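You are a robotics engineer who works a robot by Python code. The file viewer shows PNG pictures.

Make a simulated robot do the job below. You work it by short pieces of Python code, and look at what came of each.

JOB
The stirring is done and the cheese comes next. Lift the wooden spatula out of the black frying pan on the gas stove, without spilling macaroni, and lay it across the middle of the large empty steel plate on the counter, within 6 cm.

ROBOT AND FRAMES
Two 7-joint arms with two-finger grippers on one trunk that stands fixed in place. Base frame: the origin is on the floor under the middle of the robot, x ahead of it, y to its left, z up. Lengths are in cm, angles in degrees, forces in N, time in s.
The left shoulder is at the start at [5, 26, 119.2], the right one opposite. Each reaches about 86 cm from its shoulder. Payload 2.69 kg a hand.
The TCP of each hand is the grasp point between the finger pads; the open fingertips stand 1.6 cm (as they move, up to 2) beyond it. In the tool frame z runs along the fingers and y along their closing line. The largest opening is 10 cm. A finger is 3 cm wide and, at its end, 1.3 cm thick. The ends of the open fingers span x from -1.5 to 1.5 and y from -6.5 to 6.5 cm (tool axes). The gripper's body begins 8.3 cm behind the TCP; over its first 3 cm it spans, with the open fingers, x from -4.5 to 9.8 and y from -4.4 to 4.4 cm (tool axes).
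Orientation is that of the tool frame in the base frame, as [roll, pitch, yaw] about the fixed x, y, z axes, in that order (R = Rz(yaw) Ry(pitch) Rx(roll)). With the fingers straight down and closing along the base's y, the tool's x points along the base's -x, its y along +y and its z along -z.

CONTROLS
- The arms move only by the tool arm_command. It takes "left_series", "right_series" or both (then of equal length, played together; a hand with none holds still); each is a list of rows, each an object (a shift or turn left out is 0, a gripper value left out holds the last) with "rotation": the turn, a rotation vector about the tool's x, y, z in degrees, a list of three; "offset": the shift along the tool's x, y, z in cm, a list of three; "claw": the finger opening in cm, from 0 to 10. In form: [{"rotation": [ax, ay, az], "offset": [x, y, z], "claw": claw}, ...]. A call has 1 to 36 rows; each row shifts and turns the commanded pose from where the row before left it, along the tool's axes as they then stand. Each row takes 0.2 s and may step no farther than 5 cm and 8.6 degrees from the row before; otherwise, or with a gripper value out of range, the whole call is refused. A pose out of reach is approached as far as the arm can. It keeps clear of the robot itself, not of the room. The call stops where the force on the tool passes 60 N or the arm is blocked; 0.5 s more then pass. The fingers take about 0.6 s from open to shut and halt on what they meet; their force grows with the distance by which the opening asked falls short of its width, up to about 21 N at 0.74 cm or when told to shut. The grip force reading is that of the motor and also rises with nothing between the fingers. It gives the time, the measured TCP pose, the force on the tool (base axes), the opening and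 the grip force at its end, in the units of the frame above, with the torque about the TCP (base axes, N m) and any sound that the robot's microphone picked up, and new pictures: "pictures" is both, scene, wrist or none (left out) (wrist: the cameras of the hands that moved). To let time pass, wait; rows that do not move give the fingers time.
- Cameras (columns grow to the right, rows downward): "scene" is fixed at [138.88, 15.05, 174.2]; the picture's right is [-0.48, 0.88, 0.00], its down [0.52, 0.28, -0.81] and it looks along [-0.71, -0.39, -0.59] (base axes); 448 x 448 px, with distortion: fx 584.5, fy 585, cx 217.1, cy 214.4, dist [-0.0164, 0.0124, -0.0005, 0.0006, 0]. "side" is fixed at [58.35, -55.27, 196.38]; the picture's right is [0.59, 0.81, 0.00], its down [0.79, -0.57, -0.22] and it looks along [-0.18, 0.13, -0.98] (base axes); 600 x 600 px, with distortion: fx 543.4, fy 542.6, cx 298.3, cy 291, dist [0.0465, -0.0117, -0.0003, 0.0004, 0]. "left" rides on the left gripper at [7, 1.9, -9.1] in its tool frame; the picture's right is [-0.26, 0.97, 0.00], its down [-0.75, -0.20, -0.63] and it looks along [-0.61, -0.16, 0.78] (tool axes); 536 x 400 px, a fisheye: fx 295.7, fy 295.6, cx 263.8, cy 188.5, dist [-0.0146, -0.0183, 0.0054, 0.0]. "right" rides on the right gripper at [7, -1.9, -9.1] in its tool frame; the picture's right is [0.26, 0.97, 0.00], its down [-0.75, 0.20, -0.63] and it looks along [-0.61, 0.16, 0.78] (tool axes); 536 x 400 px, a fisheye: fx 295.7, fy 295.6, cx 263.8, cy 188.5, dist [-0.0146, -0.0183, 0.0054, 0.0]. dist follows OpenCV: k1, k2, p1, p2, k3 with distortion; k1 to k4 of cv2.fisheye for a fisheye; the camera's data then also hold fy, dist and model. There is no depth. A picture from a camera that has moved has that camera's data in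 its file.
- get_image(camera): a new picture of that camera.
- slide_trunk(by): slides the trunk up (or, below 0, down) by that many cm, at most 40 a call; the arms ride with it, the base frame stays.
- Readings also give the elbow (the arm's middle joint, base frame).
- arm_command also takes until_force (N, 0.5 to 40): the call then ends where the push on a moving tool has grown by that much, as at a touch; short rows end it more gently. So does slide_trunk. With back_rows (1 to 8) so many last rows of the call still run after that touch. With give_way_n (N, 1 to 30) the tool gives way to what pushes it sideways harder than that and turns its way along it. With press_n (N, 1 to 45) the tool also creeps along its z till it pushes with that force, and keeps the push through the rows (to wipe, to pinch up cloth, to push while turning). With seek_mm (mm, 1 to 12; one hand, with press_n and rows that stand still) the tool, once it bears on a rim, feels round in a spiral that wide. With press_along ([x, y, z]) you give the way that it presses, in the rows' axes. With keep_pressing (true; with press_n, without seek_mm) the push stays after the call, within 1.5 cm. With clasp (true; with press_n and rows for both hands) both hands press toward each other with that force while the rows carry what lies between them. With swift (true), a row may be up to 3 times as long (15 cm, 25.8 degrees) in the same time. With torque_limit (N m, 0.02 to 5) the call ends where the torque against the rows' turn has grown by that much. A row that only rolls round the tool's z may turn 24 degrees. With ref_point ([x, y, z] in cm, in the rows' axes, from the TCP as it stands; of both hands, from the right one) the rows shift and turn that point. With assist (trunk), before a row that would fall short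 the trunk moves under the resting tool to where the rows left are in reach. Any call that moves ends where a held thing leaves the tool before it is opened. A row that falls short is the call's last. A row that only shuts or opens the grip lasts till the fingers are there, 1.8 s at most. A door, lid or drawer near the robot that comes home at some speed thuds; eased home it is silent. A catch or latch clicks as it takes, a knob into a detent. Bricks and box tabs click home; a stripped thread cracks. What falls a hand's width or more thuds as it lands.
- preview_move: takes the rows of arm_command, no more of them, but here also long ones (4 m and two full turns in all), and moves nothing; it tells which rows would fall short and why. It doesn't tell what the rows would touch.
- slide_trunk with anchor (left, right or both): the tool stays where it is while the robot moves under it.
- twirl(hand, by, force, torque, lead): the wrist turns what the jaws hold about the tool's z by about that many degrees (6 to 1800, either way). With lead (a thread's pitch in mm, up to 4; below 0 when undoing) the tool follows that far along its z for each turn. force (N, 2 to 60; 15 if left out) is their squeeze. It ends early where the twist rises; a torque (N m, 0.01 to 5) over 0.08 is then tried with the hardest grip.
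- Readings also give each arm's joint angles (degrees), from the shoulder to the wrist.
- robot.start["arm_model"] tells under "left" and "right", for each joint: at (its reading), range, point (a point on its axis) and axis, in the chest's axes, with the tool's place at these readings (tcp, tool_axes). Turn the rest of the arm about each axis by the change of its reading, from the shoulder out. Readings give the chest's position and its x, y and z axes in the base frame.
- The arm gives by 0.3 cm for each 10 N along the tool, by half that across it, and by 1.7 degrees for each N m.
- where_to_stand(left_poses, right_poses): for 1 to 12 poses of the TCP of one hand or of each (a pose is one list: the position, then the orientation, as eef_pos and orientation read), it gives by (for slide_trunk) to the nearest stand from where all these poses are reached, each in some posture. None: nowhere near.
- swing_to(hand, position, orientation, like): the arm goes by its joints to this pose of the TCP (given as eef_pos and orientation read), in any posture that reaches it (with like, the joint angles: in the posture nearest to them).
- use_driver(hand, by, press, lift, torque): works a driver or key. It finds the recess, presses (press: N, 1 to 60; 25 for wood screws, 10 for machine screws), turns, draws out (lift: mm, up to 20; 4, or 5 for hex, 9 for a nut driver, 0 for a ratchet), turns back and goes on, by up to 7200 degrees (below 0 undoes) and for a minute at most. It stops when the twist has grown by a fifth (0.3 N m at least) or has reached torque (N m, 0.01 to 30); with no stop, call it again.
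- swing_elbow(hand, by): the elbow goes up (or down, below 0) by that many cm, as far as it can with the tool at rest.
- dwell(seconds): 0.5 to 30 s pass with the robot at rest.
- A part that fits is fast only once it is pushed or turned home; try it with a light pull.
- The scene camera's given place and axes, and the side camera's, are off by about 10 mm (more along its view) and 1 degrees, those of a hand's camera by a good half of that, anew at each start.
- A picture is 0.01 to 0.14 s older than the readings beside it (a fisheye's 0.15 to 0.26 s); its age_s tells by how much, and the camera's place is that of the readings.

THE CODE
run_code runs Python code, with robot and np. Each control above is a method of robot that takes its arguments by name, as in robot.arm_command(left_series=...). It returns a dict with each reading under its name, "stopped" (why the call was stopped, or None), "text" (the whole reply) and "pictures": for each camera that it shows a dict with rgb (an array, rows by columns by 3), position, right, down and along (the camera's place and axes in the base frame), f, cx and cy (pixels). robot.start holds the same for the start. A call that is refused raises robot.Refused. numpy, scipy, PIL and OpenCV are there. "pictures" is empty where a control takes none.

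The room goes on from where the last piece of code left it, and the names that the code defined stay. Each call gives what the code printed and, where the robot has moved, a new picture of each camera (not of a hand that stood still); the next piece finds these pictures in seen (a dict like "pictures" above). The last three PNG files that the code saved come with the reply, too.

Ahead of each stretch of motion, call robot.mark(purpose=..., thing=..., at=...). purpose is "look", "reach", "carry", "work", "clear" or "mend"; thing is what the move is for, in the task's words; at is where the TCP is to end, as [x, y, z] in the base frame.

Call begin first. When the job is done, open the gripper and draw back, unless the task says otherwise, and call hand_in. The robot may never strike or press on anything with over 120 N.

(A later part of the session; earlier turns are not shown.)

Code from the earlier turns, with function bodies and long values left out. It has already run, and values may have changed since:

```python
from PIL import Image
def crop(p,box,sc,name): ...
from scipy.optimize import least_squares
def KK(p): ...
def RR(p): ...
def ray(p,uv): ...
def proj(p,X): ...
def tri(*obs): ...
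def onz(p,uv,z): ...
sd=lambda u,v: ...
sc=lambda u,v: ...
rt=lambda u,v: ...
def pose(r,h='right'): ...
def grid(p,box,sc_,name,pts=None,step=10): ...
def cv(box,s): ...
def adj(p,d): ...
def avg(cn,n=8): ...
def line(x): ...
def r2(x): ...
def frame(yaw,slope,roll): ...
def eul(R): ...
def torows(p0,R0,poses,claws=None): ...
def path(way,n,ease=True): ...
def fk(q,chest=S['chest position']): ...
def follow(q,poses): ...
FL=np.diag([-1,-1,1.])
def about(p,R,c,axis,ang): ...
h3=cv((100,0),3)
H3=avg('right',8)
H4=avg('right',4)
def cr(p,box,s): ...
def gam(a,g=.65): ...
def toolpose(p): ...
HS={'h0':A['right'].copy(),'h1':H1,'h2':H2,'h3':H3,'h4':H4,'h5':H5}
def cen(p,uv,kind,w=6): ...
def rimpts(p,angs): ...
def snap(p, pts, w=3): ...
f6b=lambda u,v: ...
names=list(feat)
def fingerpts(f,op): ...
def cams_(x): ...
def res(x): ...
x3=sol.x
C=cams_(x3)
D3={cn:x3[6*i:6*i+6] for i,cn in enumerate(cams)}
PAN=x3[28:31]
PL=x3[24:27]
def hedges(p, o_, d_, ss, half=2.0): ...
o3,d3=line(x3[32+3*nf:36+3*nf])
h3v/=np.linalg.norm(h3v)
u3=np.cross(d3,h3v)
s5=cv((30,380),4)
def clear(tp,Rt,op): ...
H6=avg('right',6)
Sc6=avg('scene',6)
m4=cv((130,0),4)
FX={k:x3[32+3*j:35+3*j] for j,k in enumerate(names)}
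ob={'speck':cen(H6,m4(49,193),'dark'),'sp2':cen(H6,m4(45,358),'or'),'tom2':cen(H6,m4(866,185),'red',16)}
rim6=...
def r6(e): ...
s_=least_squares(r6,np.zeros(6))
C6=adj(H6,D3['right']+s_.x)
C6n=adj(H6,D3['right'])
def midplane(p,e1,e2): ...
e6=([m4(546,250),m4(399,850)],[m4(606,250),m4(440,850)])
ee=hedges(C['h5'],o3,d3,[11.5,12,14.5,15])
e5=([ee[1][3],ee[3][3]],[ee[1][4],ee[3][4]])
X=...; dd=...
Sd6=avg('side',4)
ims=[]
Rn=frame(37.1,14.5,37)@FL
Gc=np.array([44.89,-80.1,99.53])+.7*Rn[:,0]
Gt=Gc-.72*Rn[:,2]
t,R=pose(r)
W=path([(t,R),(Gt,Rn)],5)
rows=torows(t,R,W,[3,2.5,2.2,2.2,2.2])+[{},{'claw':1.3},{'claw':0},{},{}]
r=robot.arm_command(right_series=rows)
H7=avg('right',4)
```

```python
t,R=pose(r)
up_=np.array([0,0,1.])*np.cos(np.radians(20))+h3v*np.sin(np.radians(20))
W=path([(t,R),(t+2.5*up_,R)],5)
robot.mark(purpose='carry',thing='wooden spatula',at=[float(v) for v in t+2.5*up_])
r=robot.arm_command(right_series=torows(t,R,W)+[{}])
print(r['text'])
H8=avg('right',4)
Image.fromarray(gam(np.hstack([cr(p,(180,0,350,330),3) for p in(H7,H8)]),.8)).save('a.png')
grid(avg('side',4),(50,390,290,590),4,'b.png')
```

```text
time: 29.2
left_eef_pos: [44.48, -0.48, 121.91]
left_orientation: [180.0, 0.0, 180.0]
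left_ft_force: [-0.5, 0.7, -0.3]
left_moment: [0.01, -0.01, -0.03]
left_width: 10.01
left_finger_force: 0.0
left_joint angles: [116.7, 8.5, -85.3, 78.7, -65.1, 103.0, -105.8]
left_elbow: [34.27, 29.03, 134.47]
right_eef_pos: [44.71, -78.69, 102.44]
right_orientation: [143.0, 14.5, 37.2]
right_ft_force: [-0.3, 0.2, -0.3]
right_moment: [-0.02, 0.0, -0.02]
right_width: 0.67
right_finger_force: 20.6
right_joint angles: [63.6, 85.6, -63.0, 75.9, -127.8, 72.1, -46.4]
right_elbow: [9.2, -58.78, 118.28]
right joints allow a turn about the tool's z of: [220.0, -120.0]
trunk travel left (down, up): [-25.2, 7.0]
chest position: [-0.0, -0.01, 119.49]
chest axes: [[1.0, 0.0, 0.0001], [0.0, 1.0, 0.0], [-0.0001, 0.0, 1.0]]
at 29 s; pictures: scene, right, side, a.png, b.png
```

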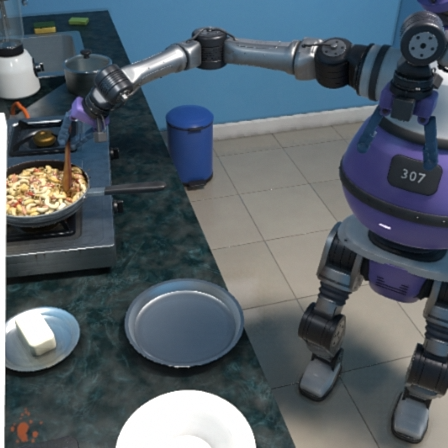

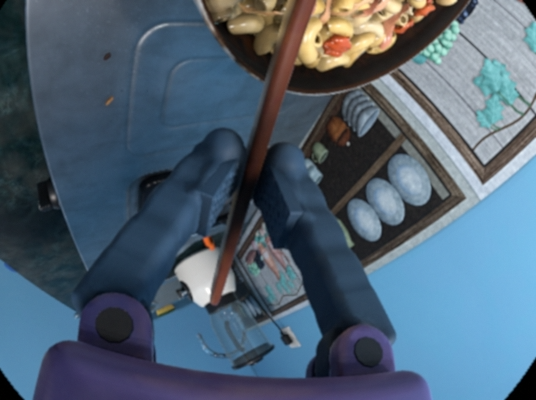

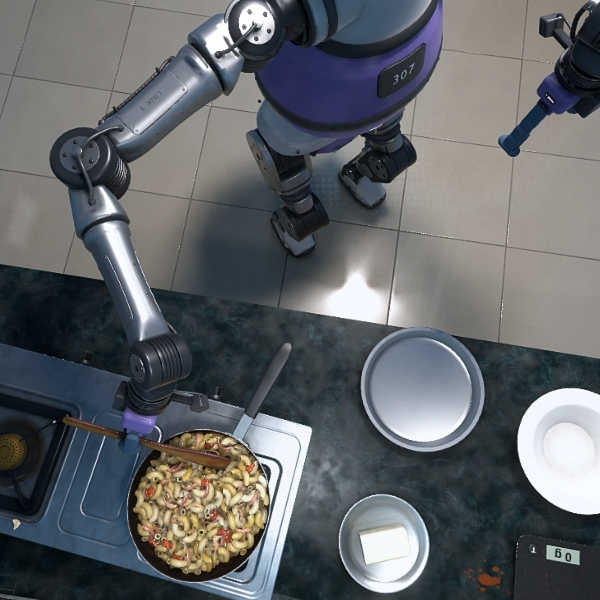

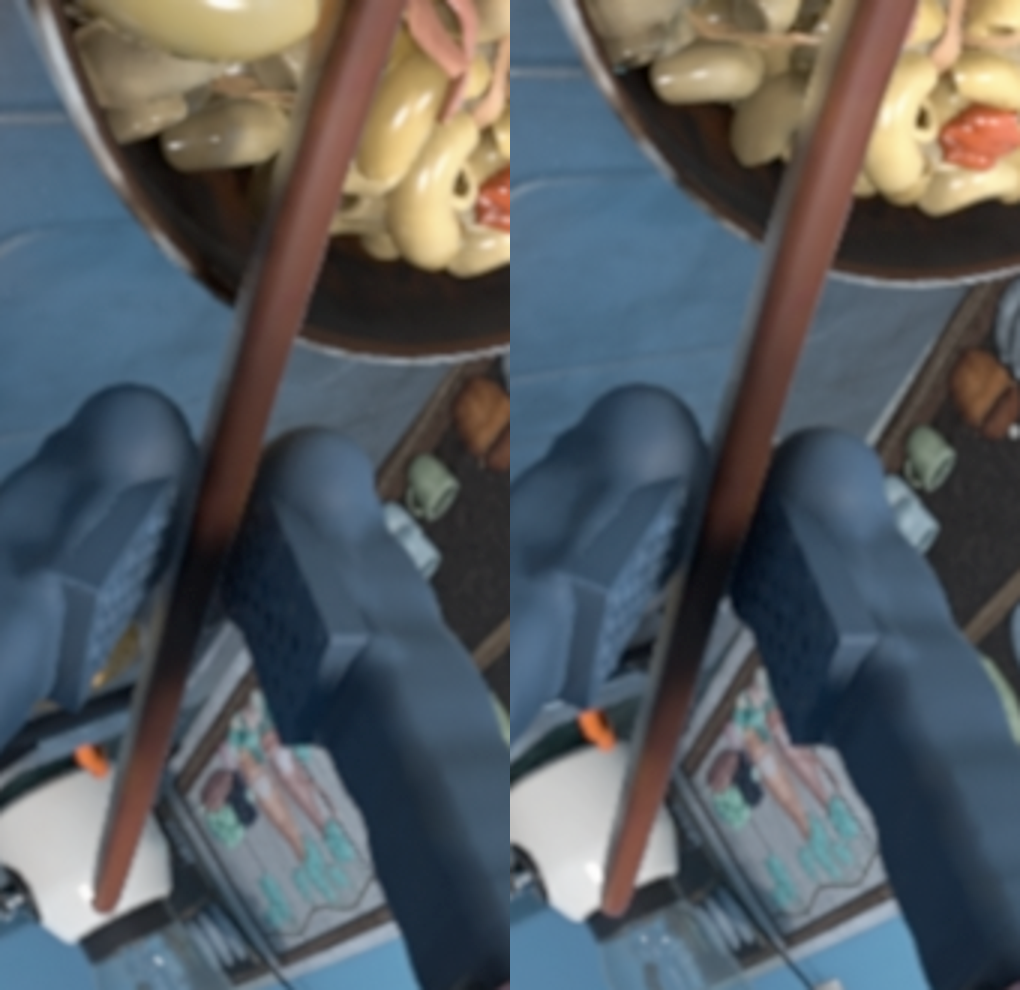

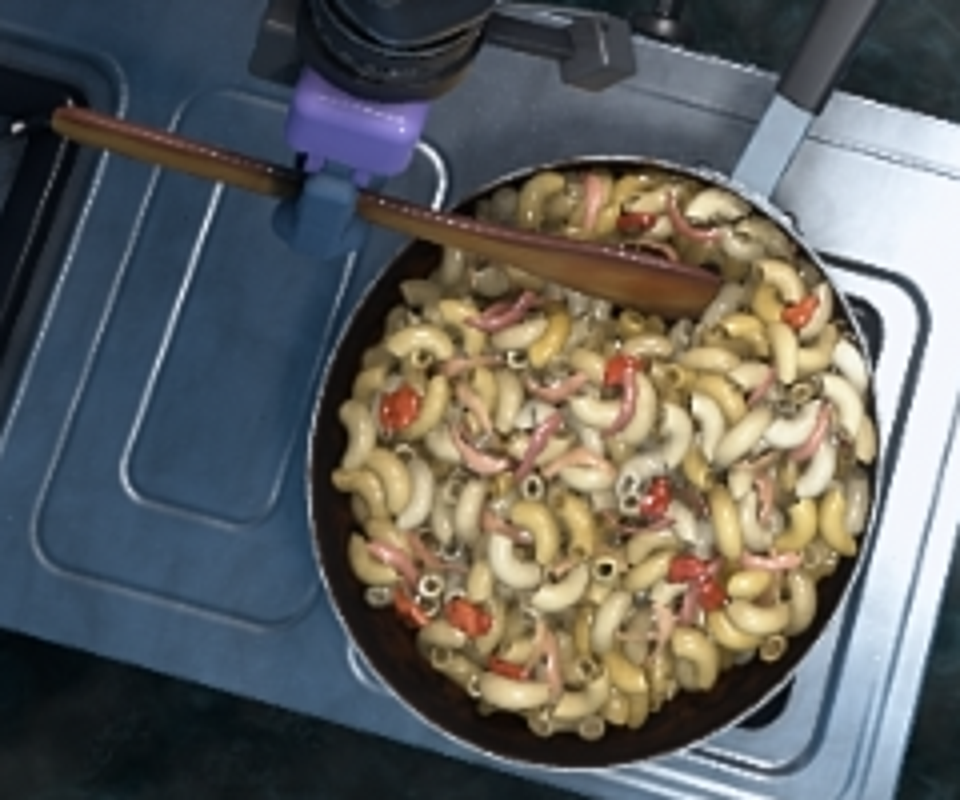

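```python
t,R=pose(r)
top=t+[0,0,7]+1.0*h3v+.5*d3*[1,1,0]
W=path([(t,R),(top,R)],7)
robot.mark(purpose='carry',thing='wooden spatula',at=[float(v) for v in top])
r=robot.arm_command(right_series=torows(t,R,W))
print(r['text'])
H9=avg('right',4);Sd9=avg('side',4);Sc9=avg('scene',6)
Image.fromarray(gam(np.hstack([cr(p,(180,0,350,330),3) for p in(H8,H9)]),.8)).save('a.png')
grid(Sd9,(30,380,290,590),4,'b.png')
grid(Sc9,(10,70,130,230),6,'c.png')
```

```text
time: 31.0
left_eef_pos: [44.49, -0.48, 121.9]
left_orientation: [180.0, 0.0, 180.0]
left_ft_force: [0.5, 0.2, -0.2]
left_moment: [0.02, 0.02, 0.03]
left_width: 10.01
left_finger_force: 0.0
left_joint angles: [116.7, 8.5, -85.3, 78.8, -65.1, 103.0, -105.8]
left_elbow: [34.27, 29.03, 134.47]
right_eef_pos: [44.38, -77.57, 109.42]
right_orientation: [143.0, 14.5, 37.2]
right_ft_force: [0.3, -0.3, 0.6]
right_moment: [0.0, 0.01, 0.02]
right_width: 0.67
right_finger_force: 20.8
right_joint angles: [69.5, 85.3, -57.2, 78.0, -129.0, 82.7, -51.7]
right_elbow: [9.65, -59.06, 118.93]
right joints allow a turn about the tool's z of: [220.0, -120.0]
trunk travel left (down, up): [-25.2, 7.0]
chest position: [0.01, -0.01, 119.49]
chest axes: [[1.0, 0.0, -0.0001], [0.0, 1.0, 0.0], [0.0001, 0.0, 1.0]]
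at 31 s; pictures: scene, right, side, a.png, b.png, c.png
```

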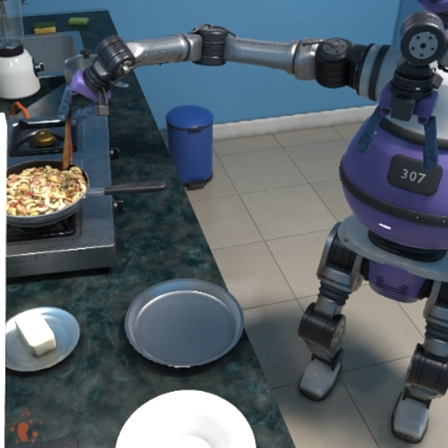

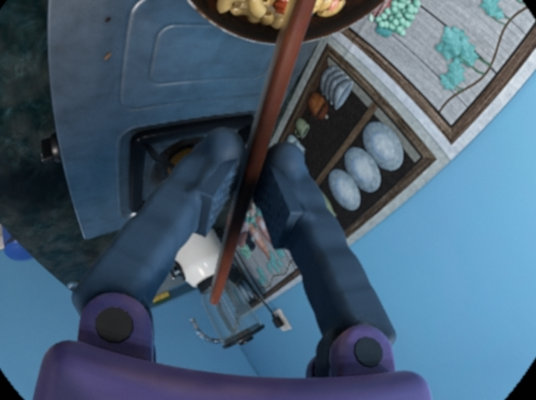

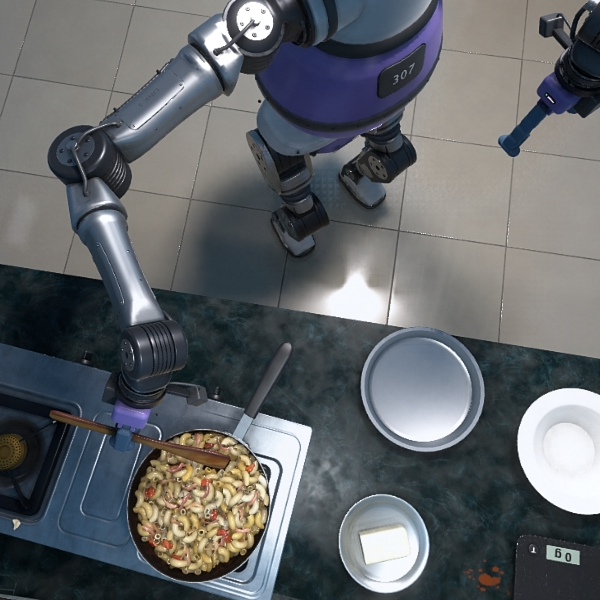

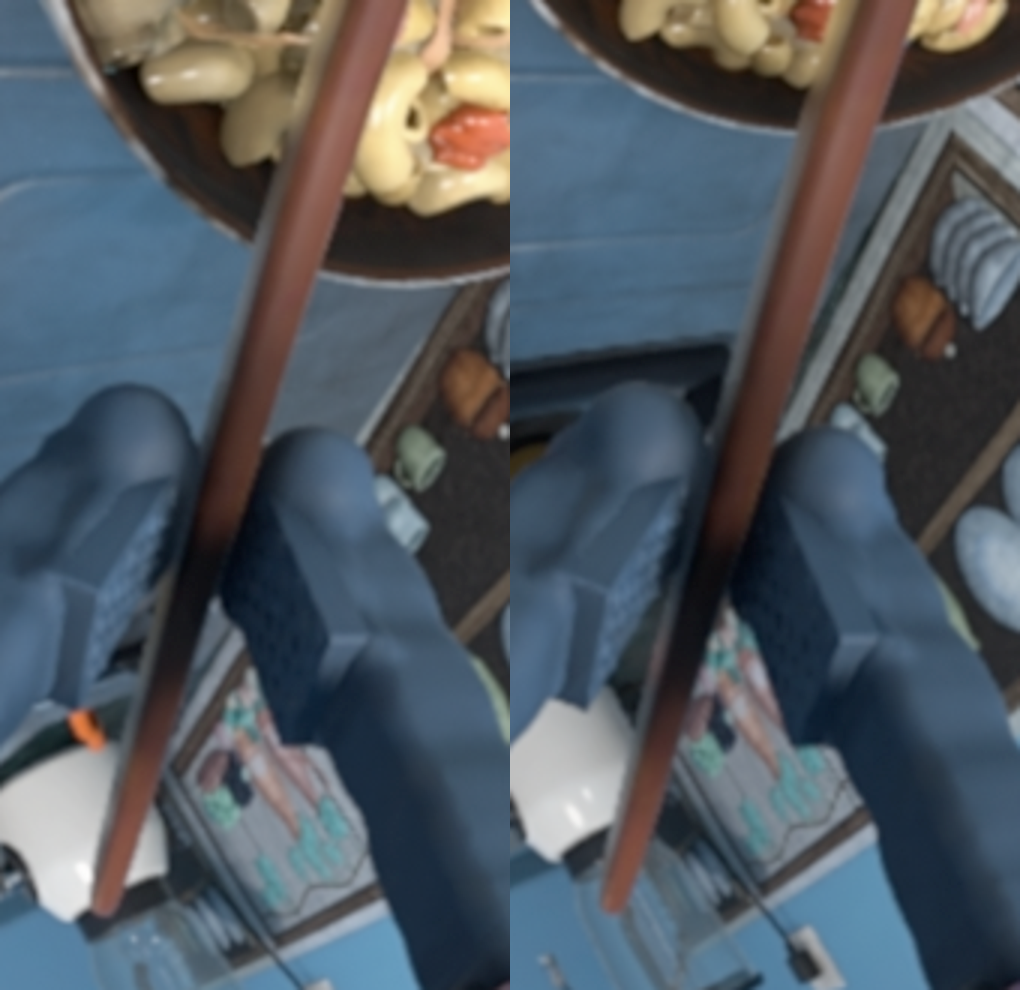

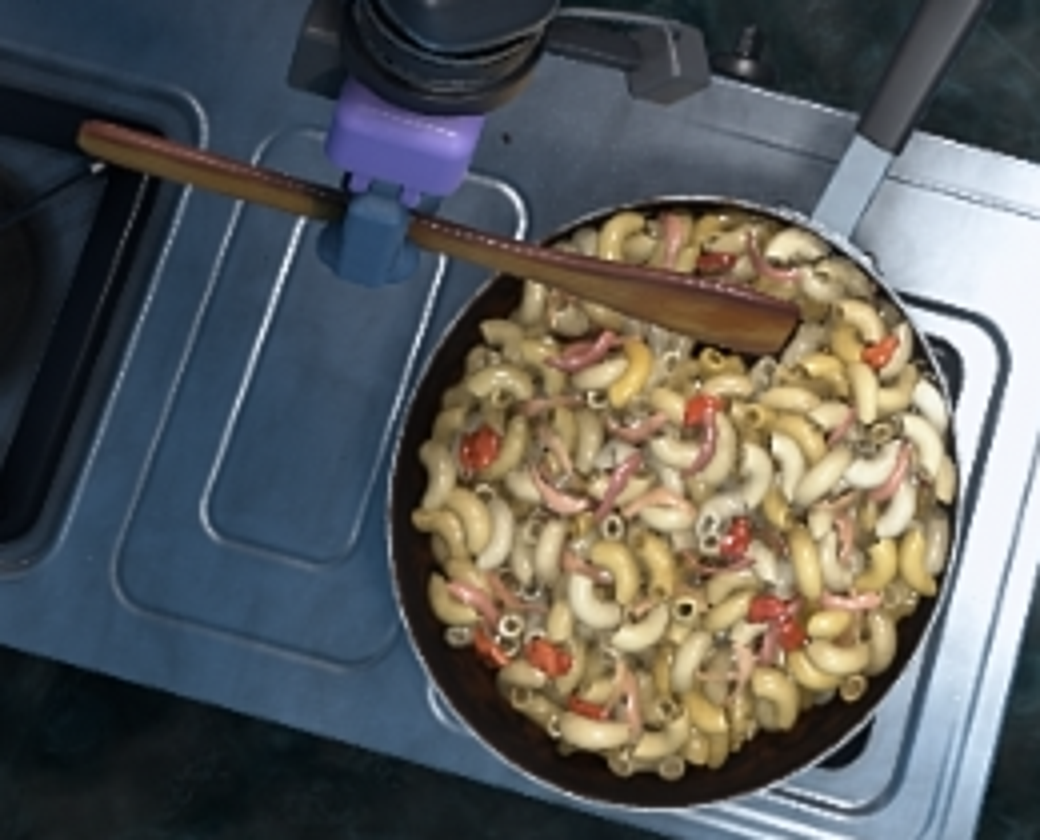

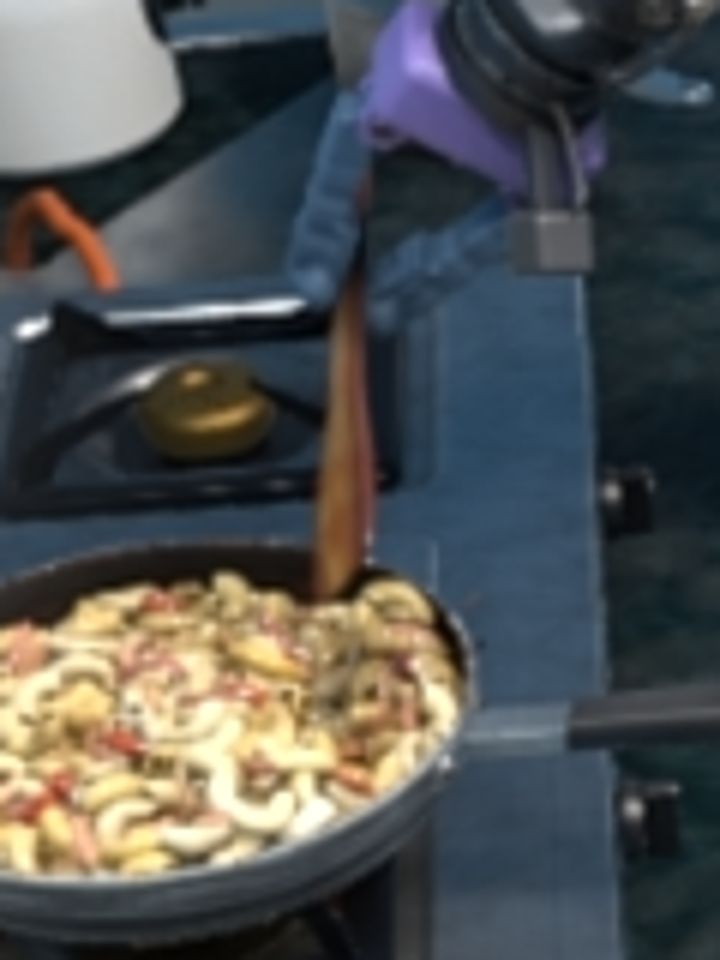

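```python
t,R=pose(r);cs=adj(Sd9,D3['side']);cc=adj(Sc9,D3['scene'])
s6=cv((10,70),6)
def intool(p,uv,y=0):
    v=R.T@ray(p,uv);c_=R.T@(p['position']-t);return c_+v*(y-c_[1])/v[1]
for k,uv in {'tip':(79,140),'tip top':(88,122),'tip bot':(88,156),'h top':(300,178),'h bot':(290,214),'blade top end':(801,306),'blade bot end':(777,355),'bt':(700,279),'bb':(700,342),'nt':(560,251),'nb':(550,284)}.items():print(k,intool(cs,s5(*uv)))
for uv,uv2 in(((800,310),(372,535)),((777,353),(318,598))):
    X,e=tri((cs,s5(*uv)),(cc,s6(*uv2)));print(R.T@(X-t),e)
a=cv((340,310),5);b=cv((110,265),6);c=cv((180,160),6)
fl={'side':[a(*q) for q in[(150,385),(400,135),(657,400),(430,659),(570,210),(250,590)]],'scene':[b(*q) for q in[(460,158),(250,215),(165,310),(660,215)]],'right':[c(*q) for q in[(420,505),(315,487),(560,480),(225,440)]]}
s_=least_squares(lambda v:[np.hypot(*(onz(C[cn],uv,v[2])[:2]-v[:2]))-v[3] for cn in fl for uv in fl[cn]],[67.9,-31.5,82.5,10.5]);print('floor edge',s_.x,s_.fun,PL)
print('edge',onz(C['side'],(0,265),82.2),onz(C['side'],(599,358),82.2))
```

```text
tip [-11.45   0.     1.24]
tip top [-11.23   0.    -0.11]
tip bot [-11.04   0.     2.15]
h top [-3.39  0.   -0.33]
h bot [-3.39  0.    2.29]
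blade top end [16.23  0.   -1.33]
blade bot end [16.4   0.    2.58]
bt [12.13  0.   -1.19]
bb [13.33  0.    3.22]
nt [ 6.7   0.   -0.37]
nb [6.86 0.   2.1 ]
[16.19  0.2  -1.54] [0.09, 0.09]
[16.32  0.2   2.24] [0.08, 0.08]
floor edge [ 67.93 -31.49  82.59  10.42] [-0.18  0.2  -0.03  0.09  0.1  -0.24 -0.15  0.08  0.1   0.06 -0.1   0.09 -0.31  0.29] [ 67.89 -31.5   84.51]
edge [ -5.45 -87.97  82.2 ] [84.58  2.22 82.2 ]
at 31 s; pictures: none, as the robot has not moved
```

```python
Rp=frame(45,-1.1,48)@FL
ctr=np.array([2.43,0,.9])
Tp=np.r_[PL[:2],0]-Rp@ctr;Tp[2]=86.1
above=Tp+[0,0,2.5]
t,R=pose(r)
way=[(t,R),(np.array([53.5,-60,109.]),frame(40,7,41)@FL),(np.array([61.5,-42.5,105.]),frame(43.5,1,46)@FL),(Tp+[-.3,-.6,9],frame(45,-1.1,48)@FL),(above,Rp)]
W=path(way,22)
body=np.array([[xx,0,zz] for xx,zz in[(-11.5,2),(-6,2),(0,2),(7,2.2),(13,3),(16.4,2.7)]]+[[0,-2.3,1.5],[4.5,-4.4,-8.3],[-4.5,-4.4,-8.3],[9.8,-4.4,-8.3],[0,-5,-20]])
def seg(X,a_,b_):
    u=np.clip((X-a_)@(b_-a_)/((b_-a_)@(b_-a_)),0,1);return np.linalg.norm(X-a_-u*(b_-a_))
e1=np.array([.78,.62]);
for p_,R_ in W:
    Xs=p_+body@R_.T
    dh=min(seg(X,FX['hj'],FX['hend']) for X in Xs)-1.2
    dp=min(np.hypot(max(np.hypot(*(X[:2]-PAN[:2]))-12.2,0),max(X[2]-99.5,0)) for X in Xs)
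    dst=min(np.hypot(max((X[:2]-FX['corner'][:2])@e1,(X[:2]-FX['corner'][:2])@[-.62,.78],0),max(X[2]-91,0)) for X in Xs)
    print(p_,round(dh,1),round(dp,1),round(dst,1))
rows=torows(t,R,W);print(max(np.linalg.norm(q['offset']) for q in rows))
print(robot.preview_move(right_series=torows(t,R,W+[(Tp-[0,0,.5],Rp),(Tp-6*Rp[:,2],Rp),(Tp-10*Rp[:,2]+[0,0,10],Rp)]))['text'])
print(follow(np.array(r['right_joint angles']),W)[-1])
```

```text
[ 44.94 -76.55 109.42] 8.9 3.9 12.4
[ 45.69 -75.18 109.41] 8.6 4.0 12.5
[ 46.61 -73.47 109.39] 8.4 4.2 12.7
[ 47.69 -71.44 109.36] 8.1 4.8 13.0
[ 48.91 -69.11 109.31] 8.5 5.4 13.2
[ 50.25 -66.52 109.24] 8.2 7.0 13.4
[ 51.68 -63.69 109.15] 7.8 8.1 13.9
[ 53.17 -60.68 109.03] 7.0 9.0 14.3
[ 54.72 -57.46 108.81] 7.0 9.7 15.3
[ 56.32 -54.03 108.34] 7.8 10.2 15.1
[ 57.92 -50.55 107.62] 7.3 10.7 15.0
[ 59.43 -47.18 106.71] 5.9 11.9 14.8
[ 60.81 -44.08 105.65] 5.6 13.5 14.7
[ 62.01 -41.32 104.41] 6.3 15.3 14.0
[ 63.2  -38.53 102.47] 7.7 17.4 13.1
[ 64.22 -36.09 100.1 ] 9.7 19.6 12.2
[ 64.96 -34.33  97.67] 11.7 21.3 11.5
[ 65.36 -33.42  95.42] 13.3 22.2 11.1
[ 65.52 -33.09  93.38] 14.5 22.5 10.9
[ 65.63 -32.88  91.47] 15.8 22.7 11.0
[ 65.68 -32.78  89.84] 16.9 22.8 11.1
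[ 65.69 -32.76  88.6 ] 17.7 22.8 11.1
3.897352350374555
every row is in reach
(array([  59.95,   33.26,  -71.74,   79.15, -162.62,   84.93,    2.21]), np.float64(5.837820161854748e-05), array([ 30.08, -42.45, 105.34]))
at 31 s; pictures: scene, side
```

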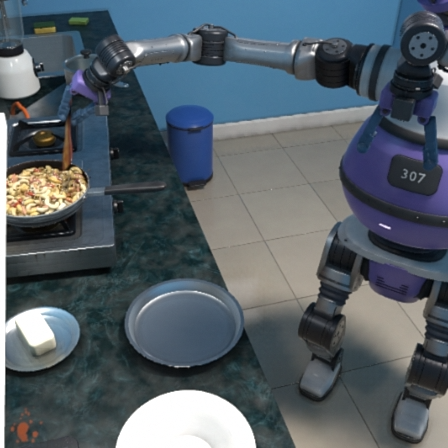

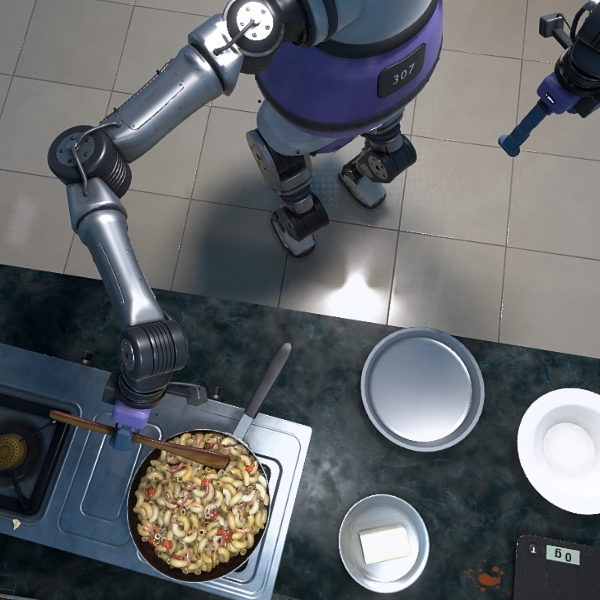

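```python
robot.mark(purpose='carry',thing='wooden spatula',at=[float(v) for v in Tp])
r=robot.arm_command(right_series=rows+[{}])
print(r['text'])
H10=avg('right',4);Sd10=avg('side',4);Sc10=avg('scene',6)
t,R=pose(r)
sp=[t+R@np.array(q) for q in[(-11.45,0,1),(16.23,0,-1.3),(16.4,0,2.6),(2.43,0,.9)]]
grid(adj(Sd10,D3['side']),(330,300,520,470),5,'a.png',sp+[PL])
grid(adj(Sc10,D3['scene']),(110,240,280,390),6,'b.png',sp+[PL])
th=np.radians(np.arange(0,360,15));rimP=np.c_[PL[0]+12.44*np.cos(th),PL[1]+12.44*np.sin(th),np.full(24,PL[2])]
ch=adj(H10,D3['right']);grid(ch,(0,0,536,400),2,'c.png',[q for q in rimP if (q-ch['position'])@ch['along']>1])
```

```text
time: 35.8
left_eef_pos: [44.49, -0.48, 121.92]
left_orientation: [180.0, 0.0, 180.0]
left_ft_force: [-0.8, 0.1, 0.3]
left_moment: [0.01, 0.02, 0.01]
left_width: 10.01
left_finger_force: 0.1
left_joint angles: [116.7, 8.6, -85.2, 78.7, -65.1, 103.0, -105.8]
left_elbow: [34.27, 29.03, 134.47]
right_eef_pos: [65.89, -32.79, 88.6]
right_orientation: [132.0, -1.0, 44.7]
right_ft_force: [-0.4, 1.1, -0.2]
right_moment: [-0.07, 0.03, 0.01]
right_width: 0.67
right_finger_force: 20.5
right_joint angles: [68.4, 34.3, -85.6, 78.4, -154.7, 82.0, 9.2]
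right_elbow: [31.51, -43.13, 108.94]
right joints allow a turn about the tool's z of: [170.0, -210.0]
trunk travel left (down, up): [-25.2, 7.0]
chest position: [0.01, -0.02, 119.5]
chest axes: [[1.0, 0.0, 0.0], [0.0, 1.0, 0.0001], [0.0, -0.0001, 1.0]]
at 36 s; pictures: scene, right, side, a.png, b.png, c.png
```

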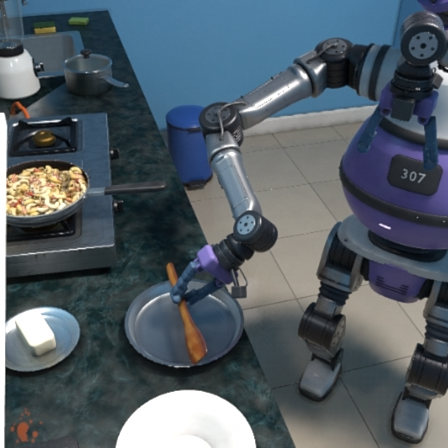

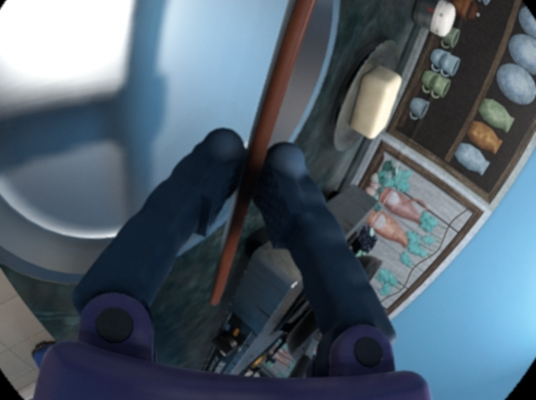

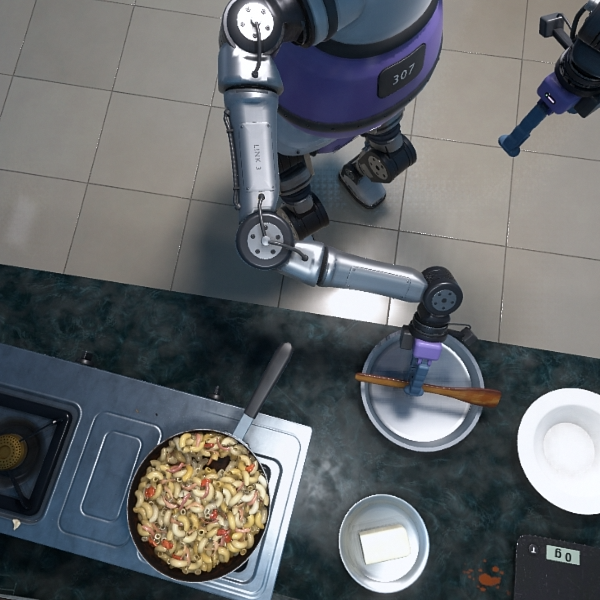

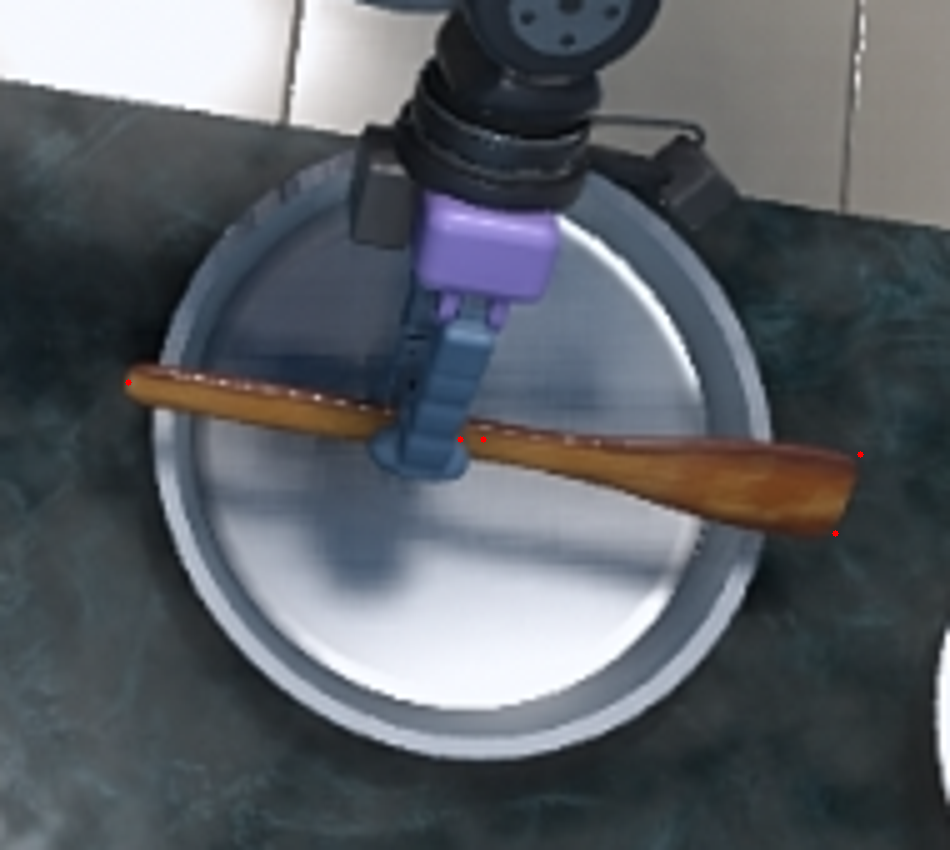

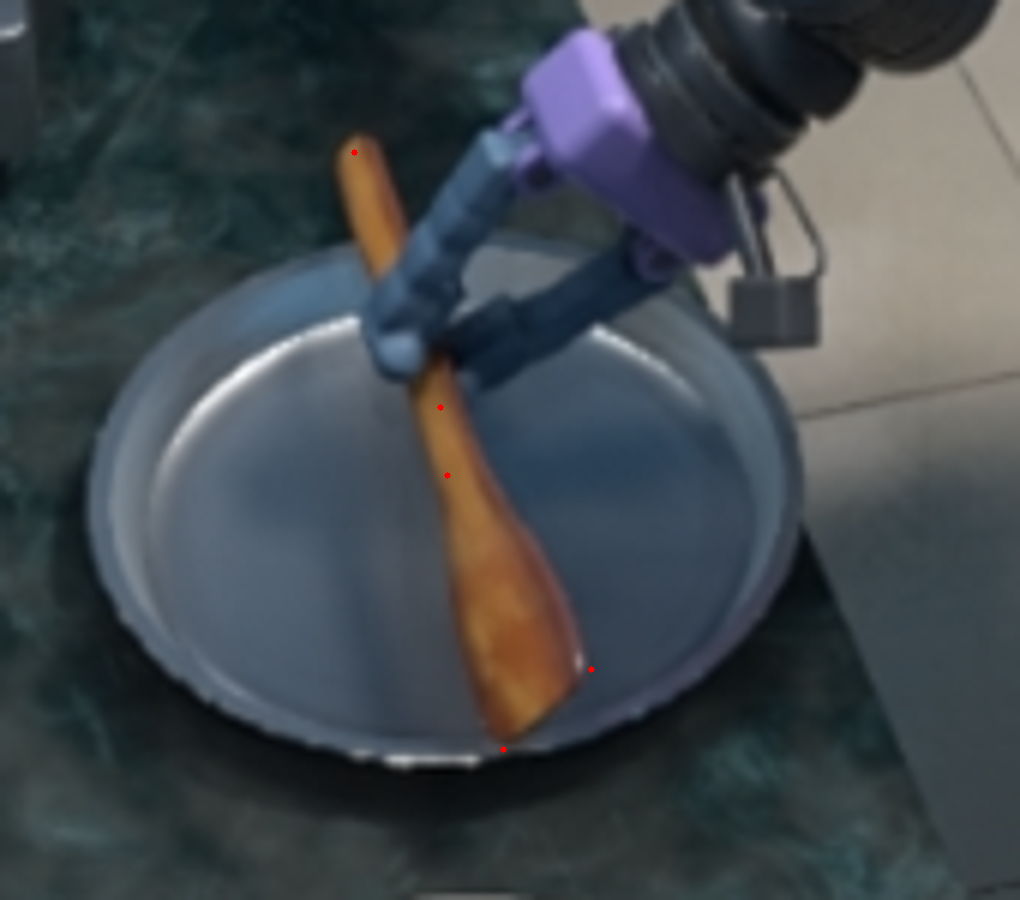

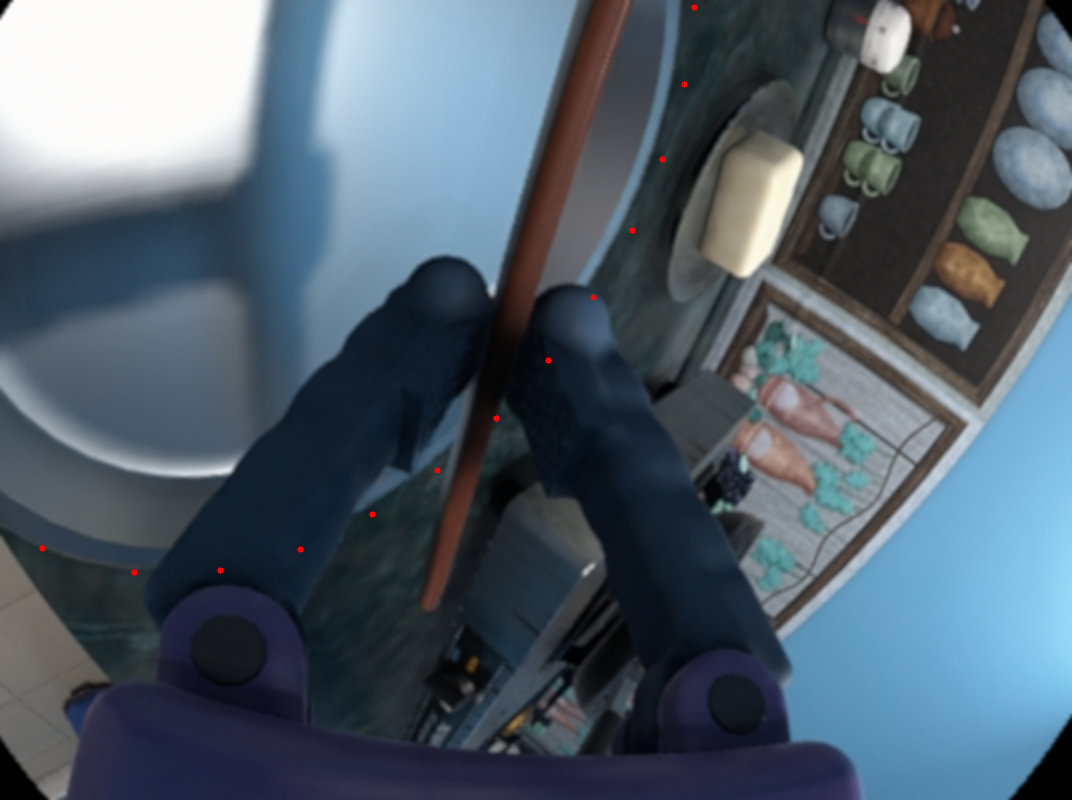

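```python
pp=[((u+.5)/2-.5,(v+.5)/2-.5) for u,v in[(680,0),(675,80),(651,165),(620,235),(590,283),(430,462),(360,512),(140,566),(50,550),(2,527)]]
s_=least_squares(lambda v:[np.hypot(*(onz(ch,uv,v[2])[:2]-v[:2]))-12.44 for uv in pp]+list((v[:2]-PL[:2])*.5),PL);print(s_.x,s_.fun)
zr=(2*s_.x[2]+PL[2])/3
zc=zr+1.57
t,R=pose(r)
dz=t[2]-zc
steps=[(dz-.6)*w for w in(.28,.28,.24,.2)]+[.14]*9
dxy=np.r_[Tp[:2]-t[:2],0]*.7
W=[(t+dxy*min(1,(i+1)/4)-[0,0,sum(steps[:i+1])],R) for i in range(len(steps))]
robot.mark(purpose='carry',thing='wooden spatula',at=[float(Tp[0]),float(Tp[1]),float(zc)])
r=robot.arm_command(right_series=torows(t,R,W),until_force=2.0)
print(zc,r['text'])
H11=avg('right',4);Sd11=avg('side',4);Sc11=avg('scene',6)
grid(Sd11,(330,300,520,470),5,'a.png')
grid(Sc11,(110,240,280,390),6,'b.png')
Image.fromarray(gam(np.hstack([cr(p,(160,0,350,330),3) for p in(H10,H11)]),.7)).save('c.png')
```

```text
[ 67.76 -31.34  84.17] [-0.21  0.09  0.14  0.14 -0.11 -0.16  0.05 -0.06  0.07  0.08 -0.07  0.08]
85.84975899238896 time: 37.7
left_eef_pos: [44.47, -0.47, 121.91]
left_orientation: [180.0, 0.0, 180.0]
left_ft_force: [0.4, -0.2, 0.6]
left_moment: [-0.02, 0.01, -0.01]
left_width: 10.01
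left_finger_force: 0.3
left_joint angles: [116.8, 8.5, -85.2, 78.7, -65.1, 103.0, -105.8]
left_elbow: [34.27, 29.03, 134.47]
right_eef_pos: [65.78, -32.72, 86.45]
right_orientation: [132.1, -1.3, 44.8]
right_ft_force: [-0.4, -0.2, 0.4]
right_moment: [0.12, -0.11, -0.01]
right_width: 0.67
right_finger_force: 20.8
right_joint angles: [69.7, 33.4, -91.3, 76.5, -153.2, 78.9, 13.2]
right_elbow: [31.96, -42.64, 109.49]
right joints allow a turn about the tool's z of: [160.0, -210.0]
trunk travel left (down, up): [-25.2, 7.0]
chest position: [-0.0, 0.0, 119.47]
chest axes: [[1.0, 0.0, 0.0001], [0.0, 1.0, -0.0001], [-0.0001, 0.0001, 1.0]]
stopped in row 7 (right hand): the force on the tool changed by as much as was asked; the commanded pose now lies on the row's line, as far along as the tool got
at 38 s; pictures: scene, right, side, a.png, b.png, c.png
```

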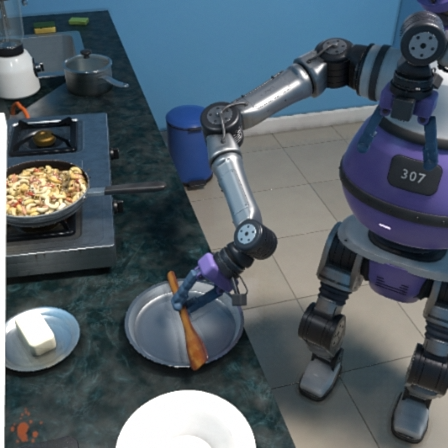

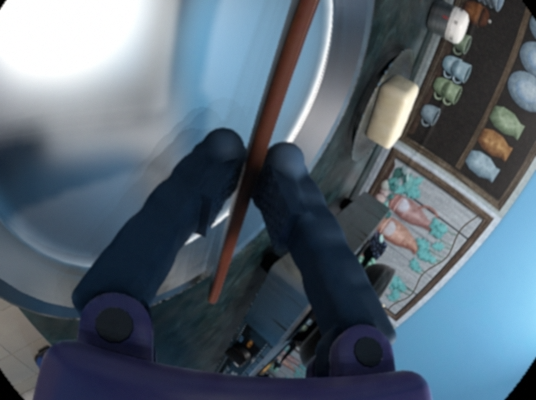

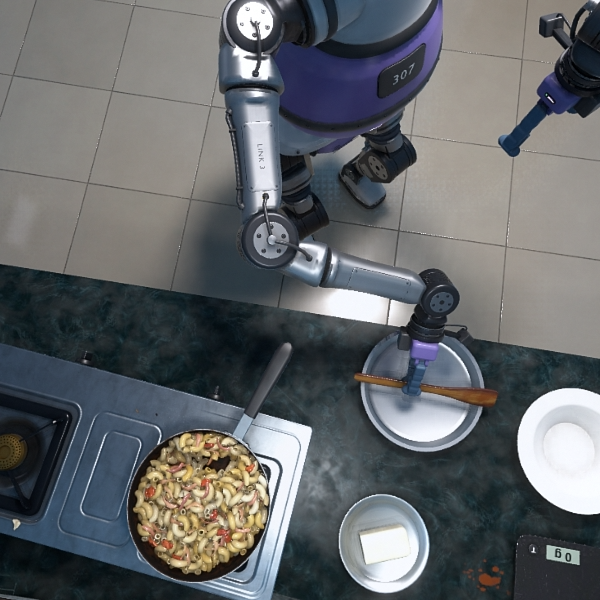

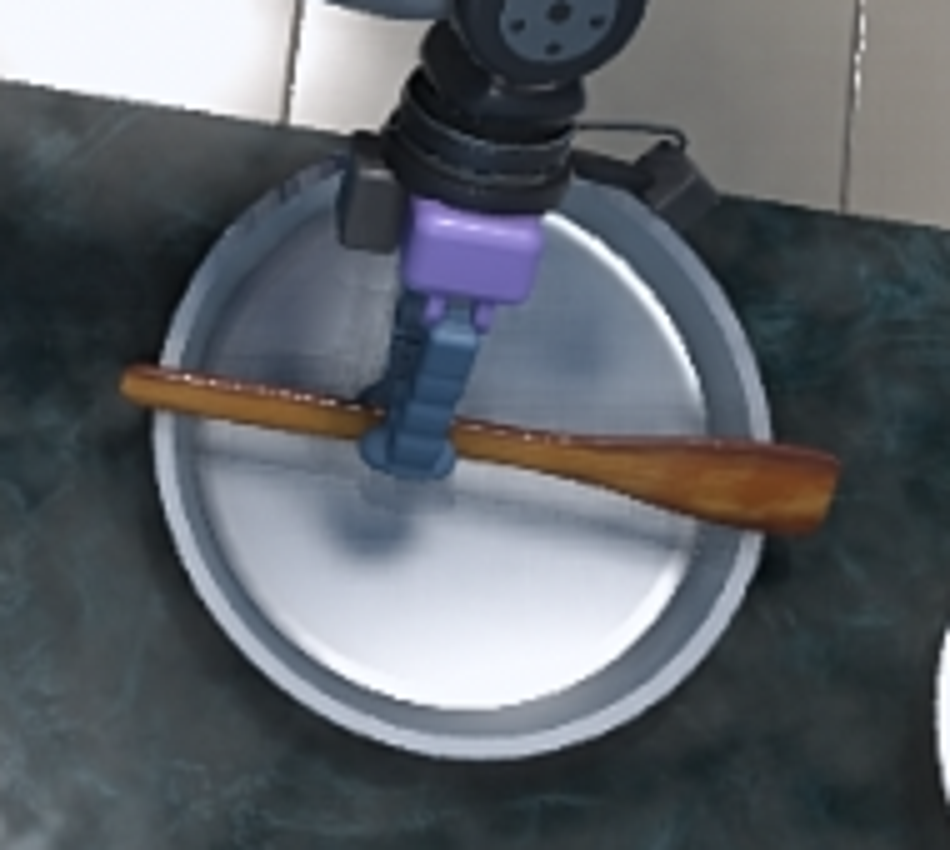

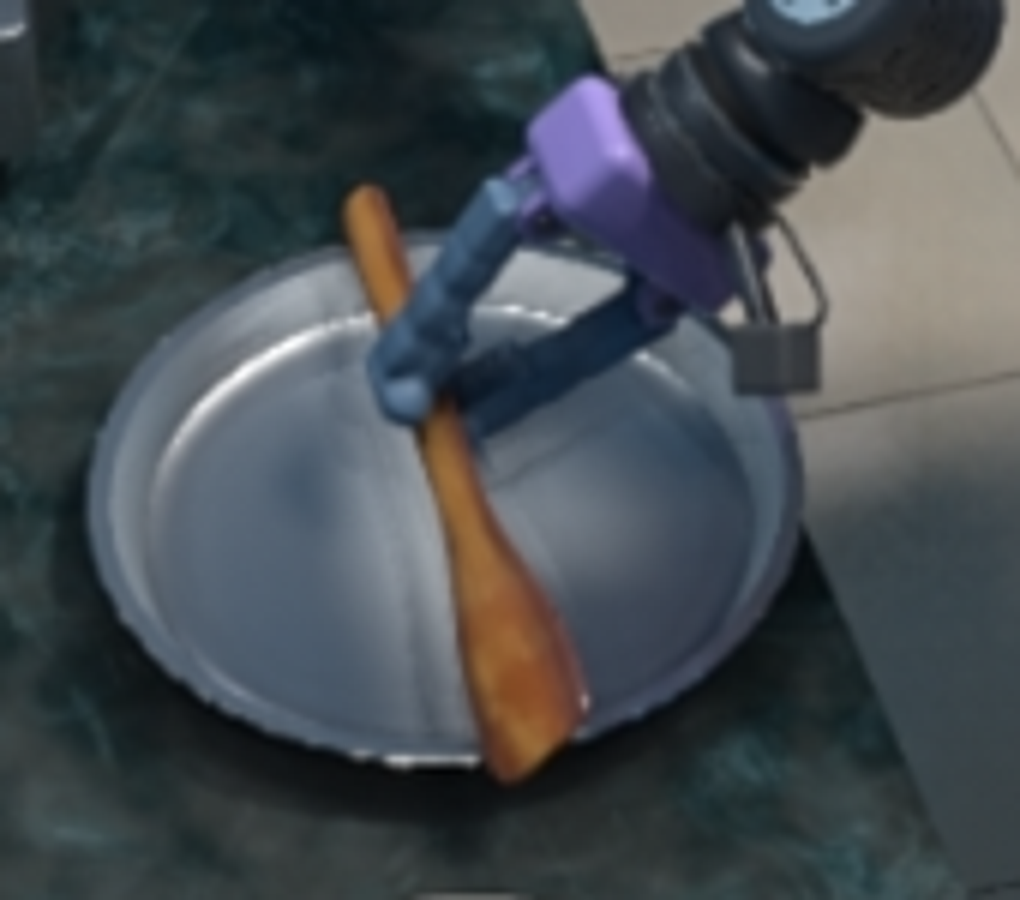

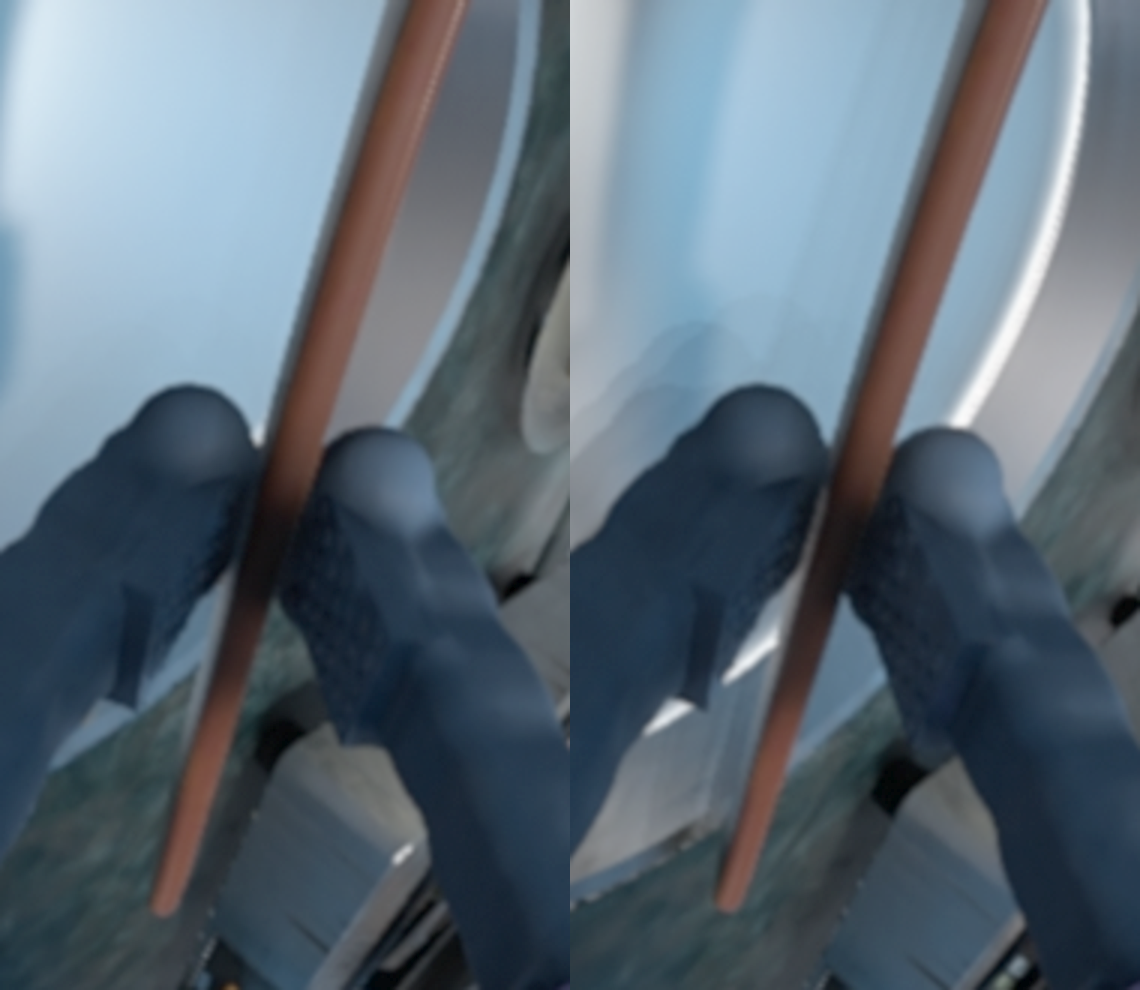

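```python
t,R=pose(r)
hp=np.array([-np.sin(np.radians(45)),np.cos(np.radians(45)),0]);zz=np.array([0,0,1.])
seq=[(0,-.25,1.3),(0,-.45,1.7),(.1,-.5,2.1),(.4,-.4,2.5),(.9,-.2,2.9),(1.6,.15,3.3),(2.5,.8,3.7),(3.4,1.8,4.1),(4.1,3.0,4.5)]
W=[(t+a_*hp+b_*zz,R) for a_,b_,_ in seq]
rows=[{'claw':1.0}]+torows(t,R,W,[q[2] for q in seq])
robot.mark(purpose='clear',thing='wooden spatula',at=[float(v) for v in W[-1][0]])
r=robot.arm_command(right_series=rows)
print(r['text'])
grid(avg('side',4),(330,300,520,470),5,'a.png')
grid(avg('scene',4),(110,240,280,390),6,'b.png')
```

```text
time: 40.4
left_eef_pos: [44.49, -0.48, 121.9]
left_orientation: [180.0, -0.1, 180.0]
left_ft_force: [-1.0, 0.3, 0.1]
left_moment: [-0.02, 0.01, 0.0]
left_width: 10.01
left_finger_force: 0.1
left_joint angles: [116.7, 8.5, -85.2, 78.7, -65.1, 103.0, -105.8]
left_elbow: [34.27, 29.03, 134.47]
right_eef_pos: [62.93, -29.88, 89.47]
right_orientation: [132.1, -1.0, 45.0]
right_ft_force: [0.6, 0.1, 0.0]
right_moment: [0.0, -0.04, 0.02]
right_width: 4.52
right_finger_force: 0.0
right_joint angles: [71.3, 34.8, -90.5, 86.4, -152.2, 87.3, 15.1]
right_elbow: [31.63, -43.26, 110.35]
right joints allow a turn about the tool's z of: [160.0, -210.0]
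trunk travel left (down, up): [-25.2, 7.0]
chest position: [0.02, -0.01, 119.47]
chest axes: [[1.0, 0.0, -0.0001], [0.0, 1.0, 0.0], [0.0001, 0.0, 1.0]]
at 40 s; pictures: scene, right, side, a.png, b.png
```

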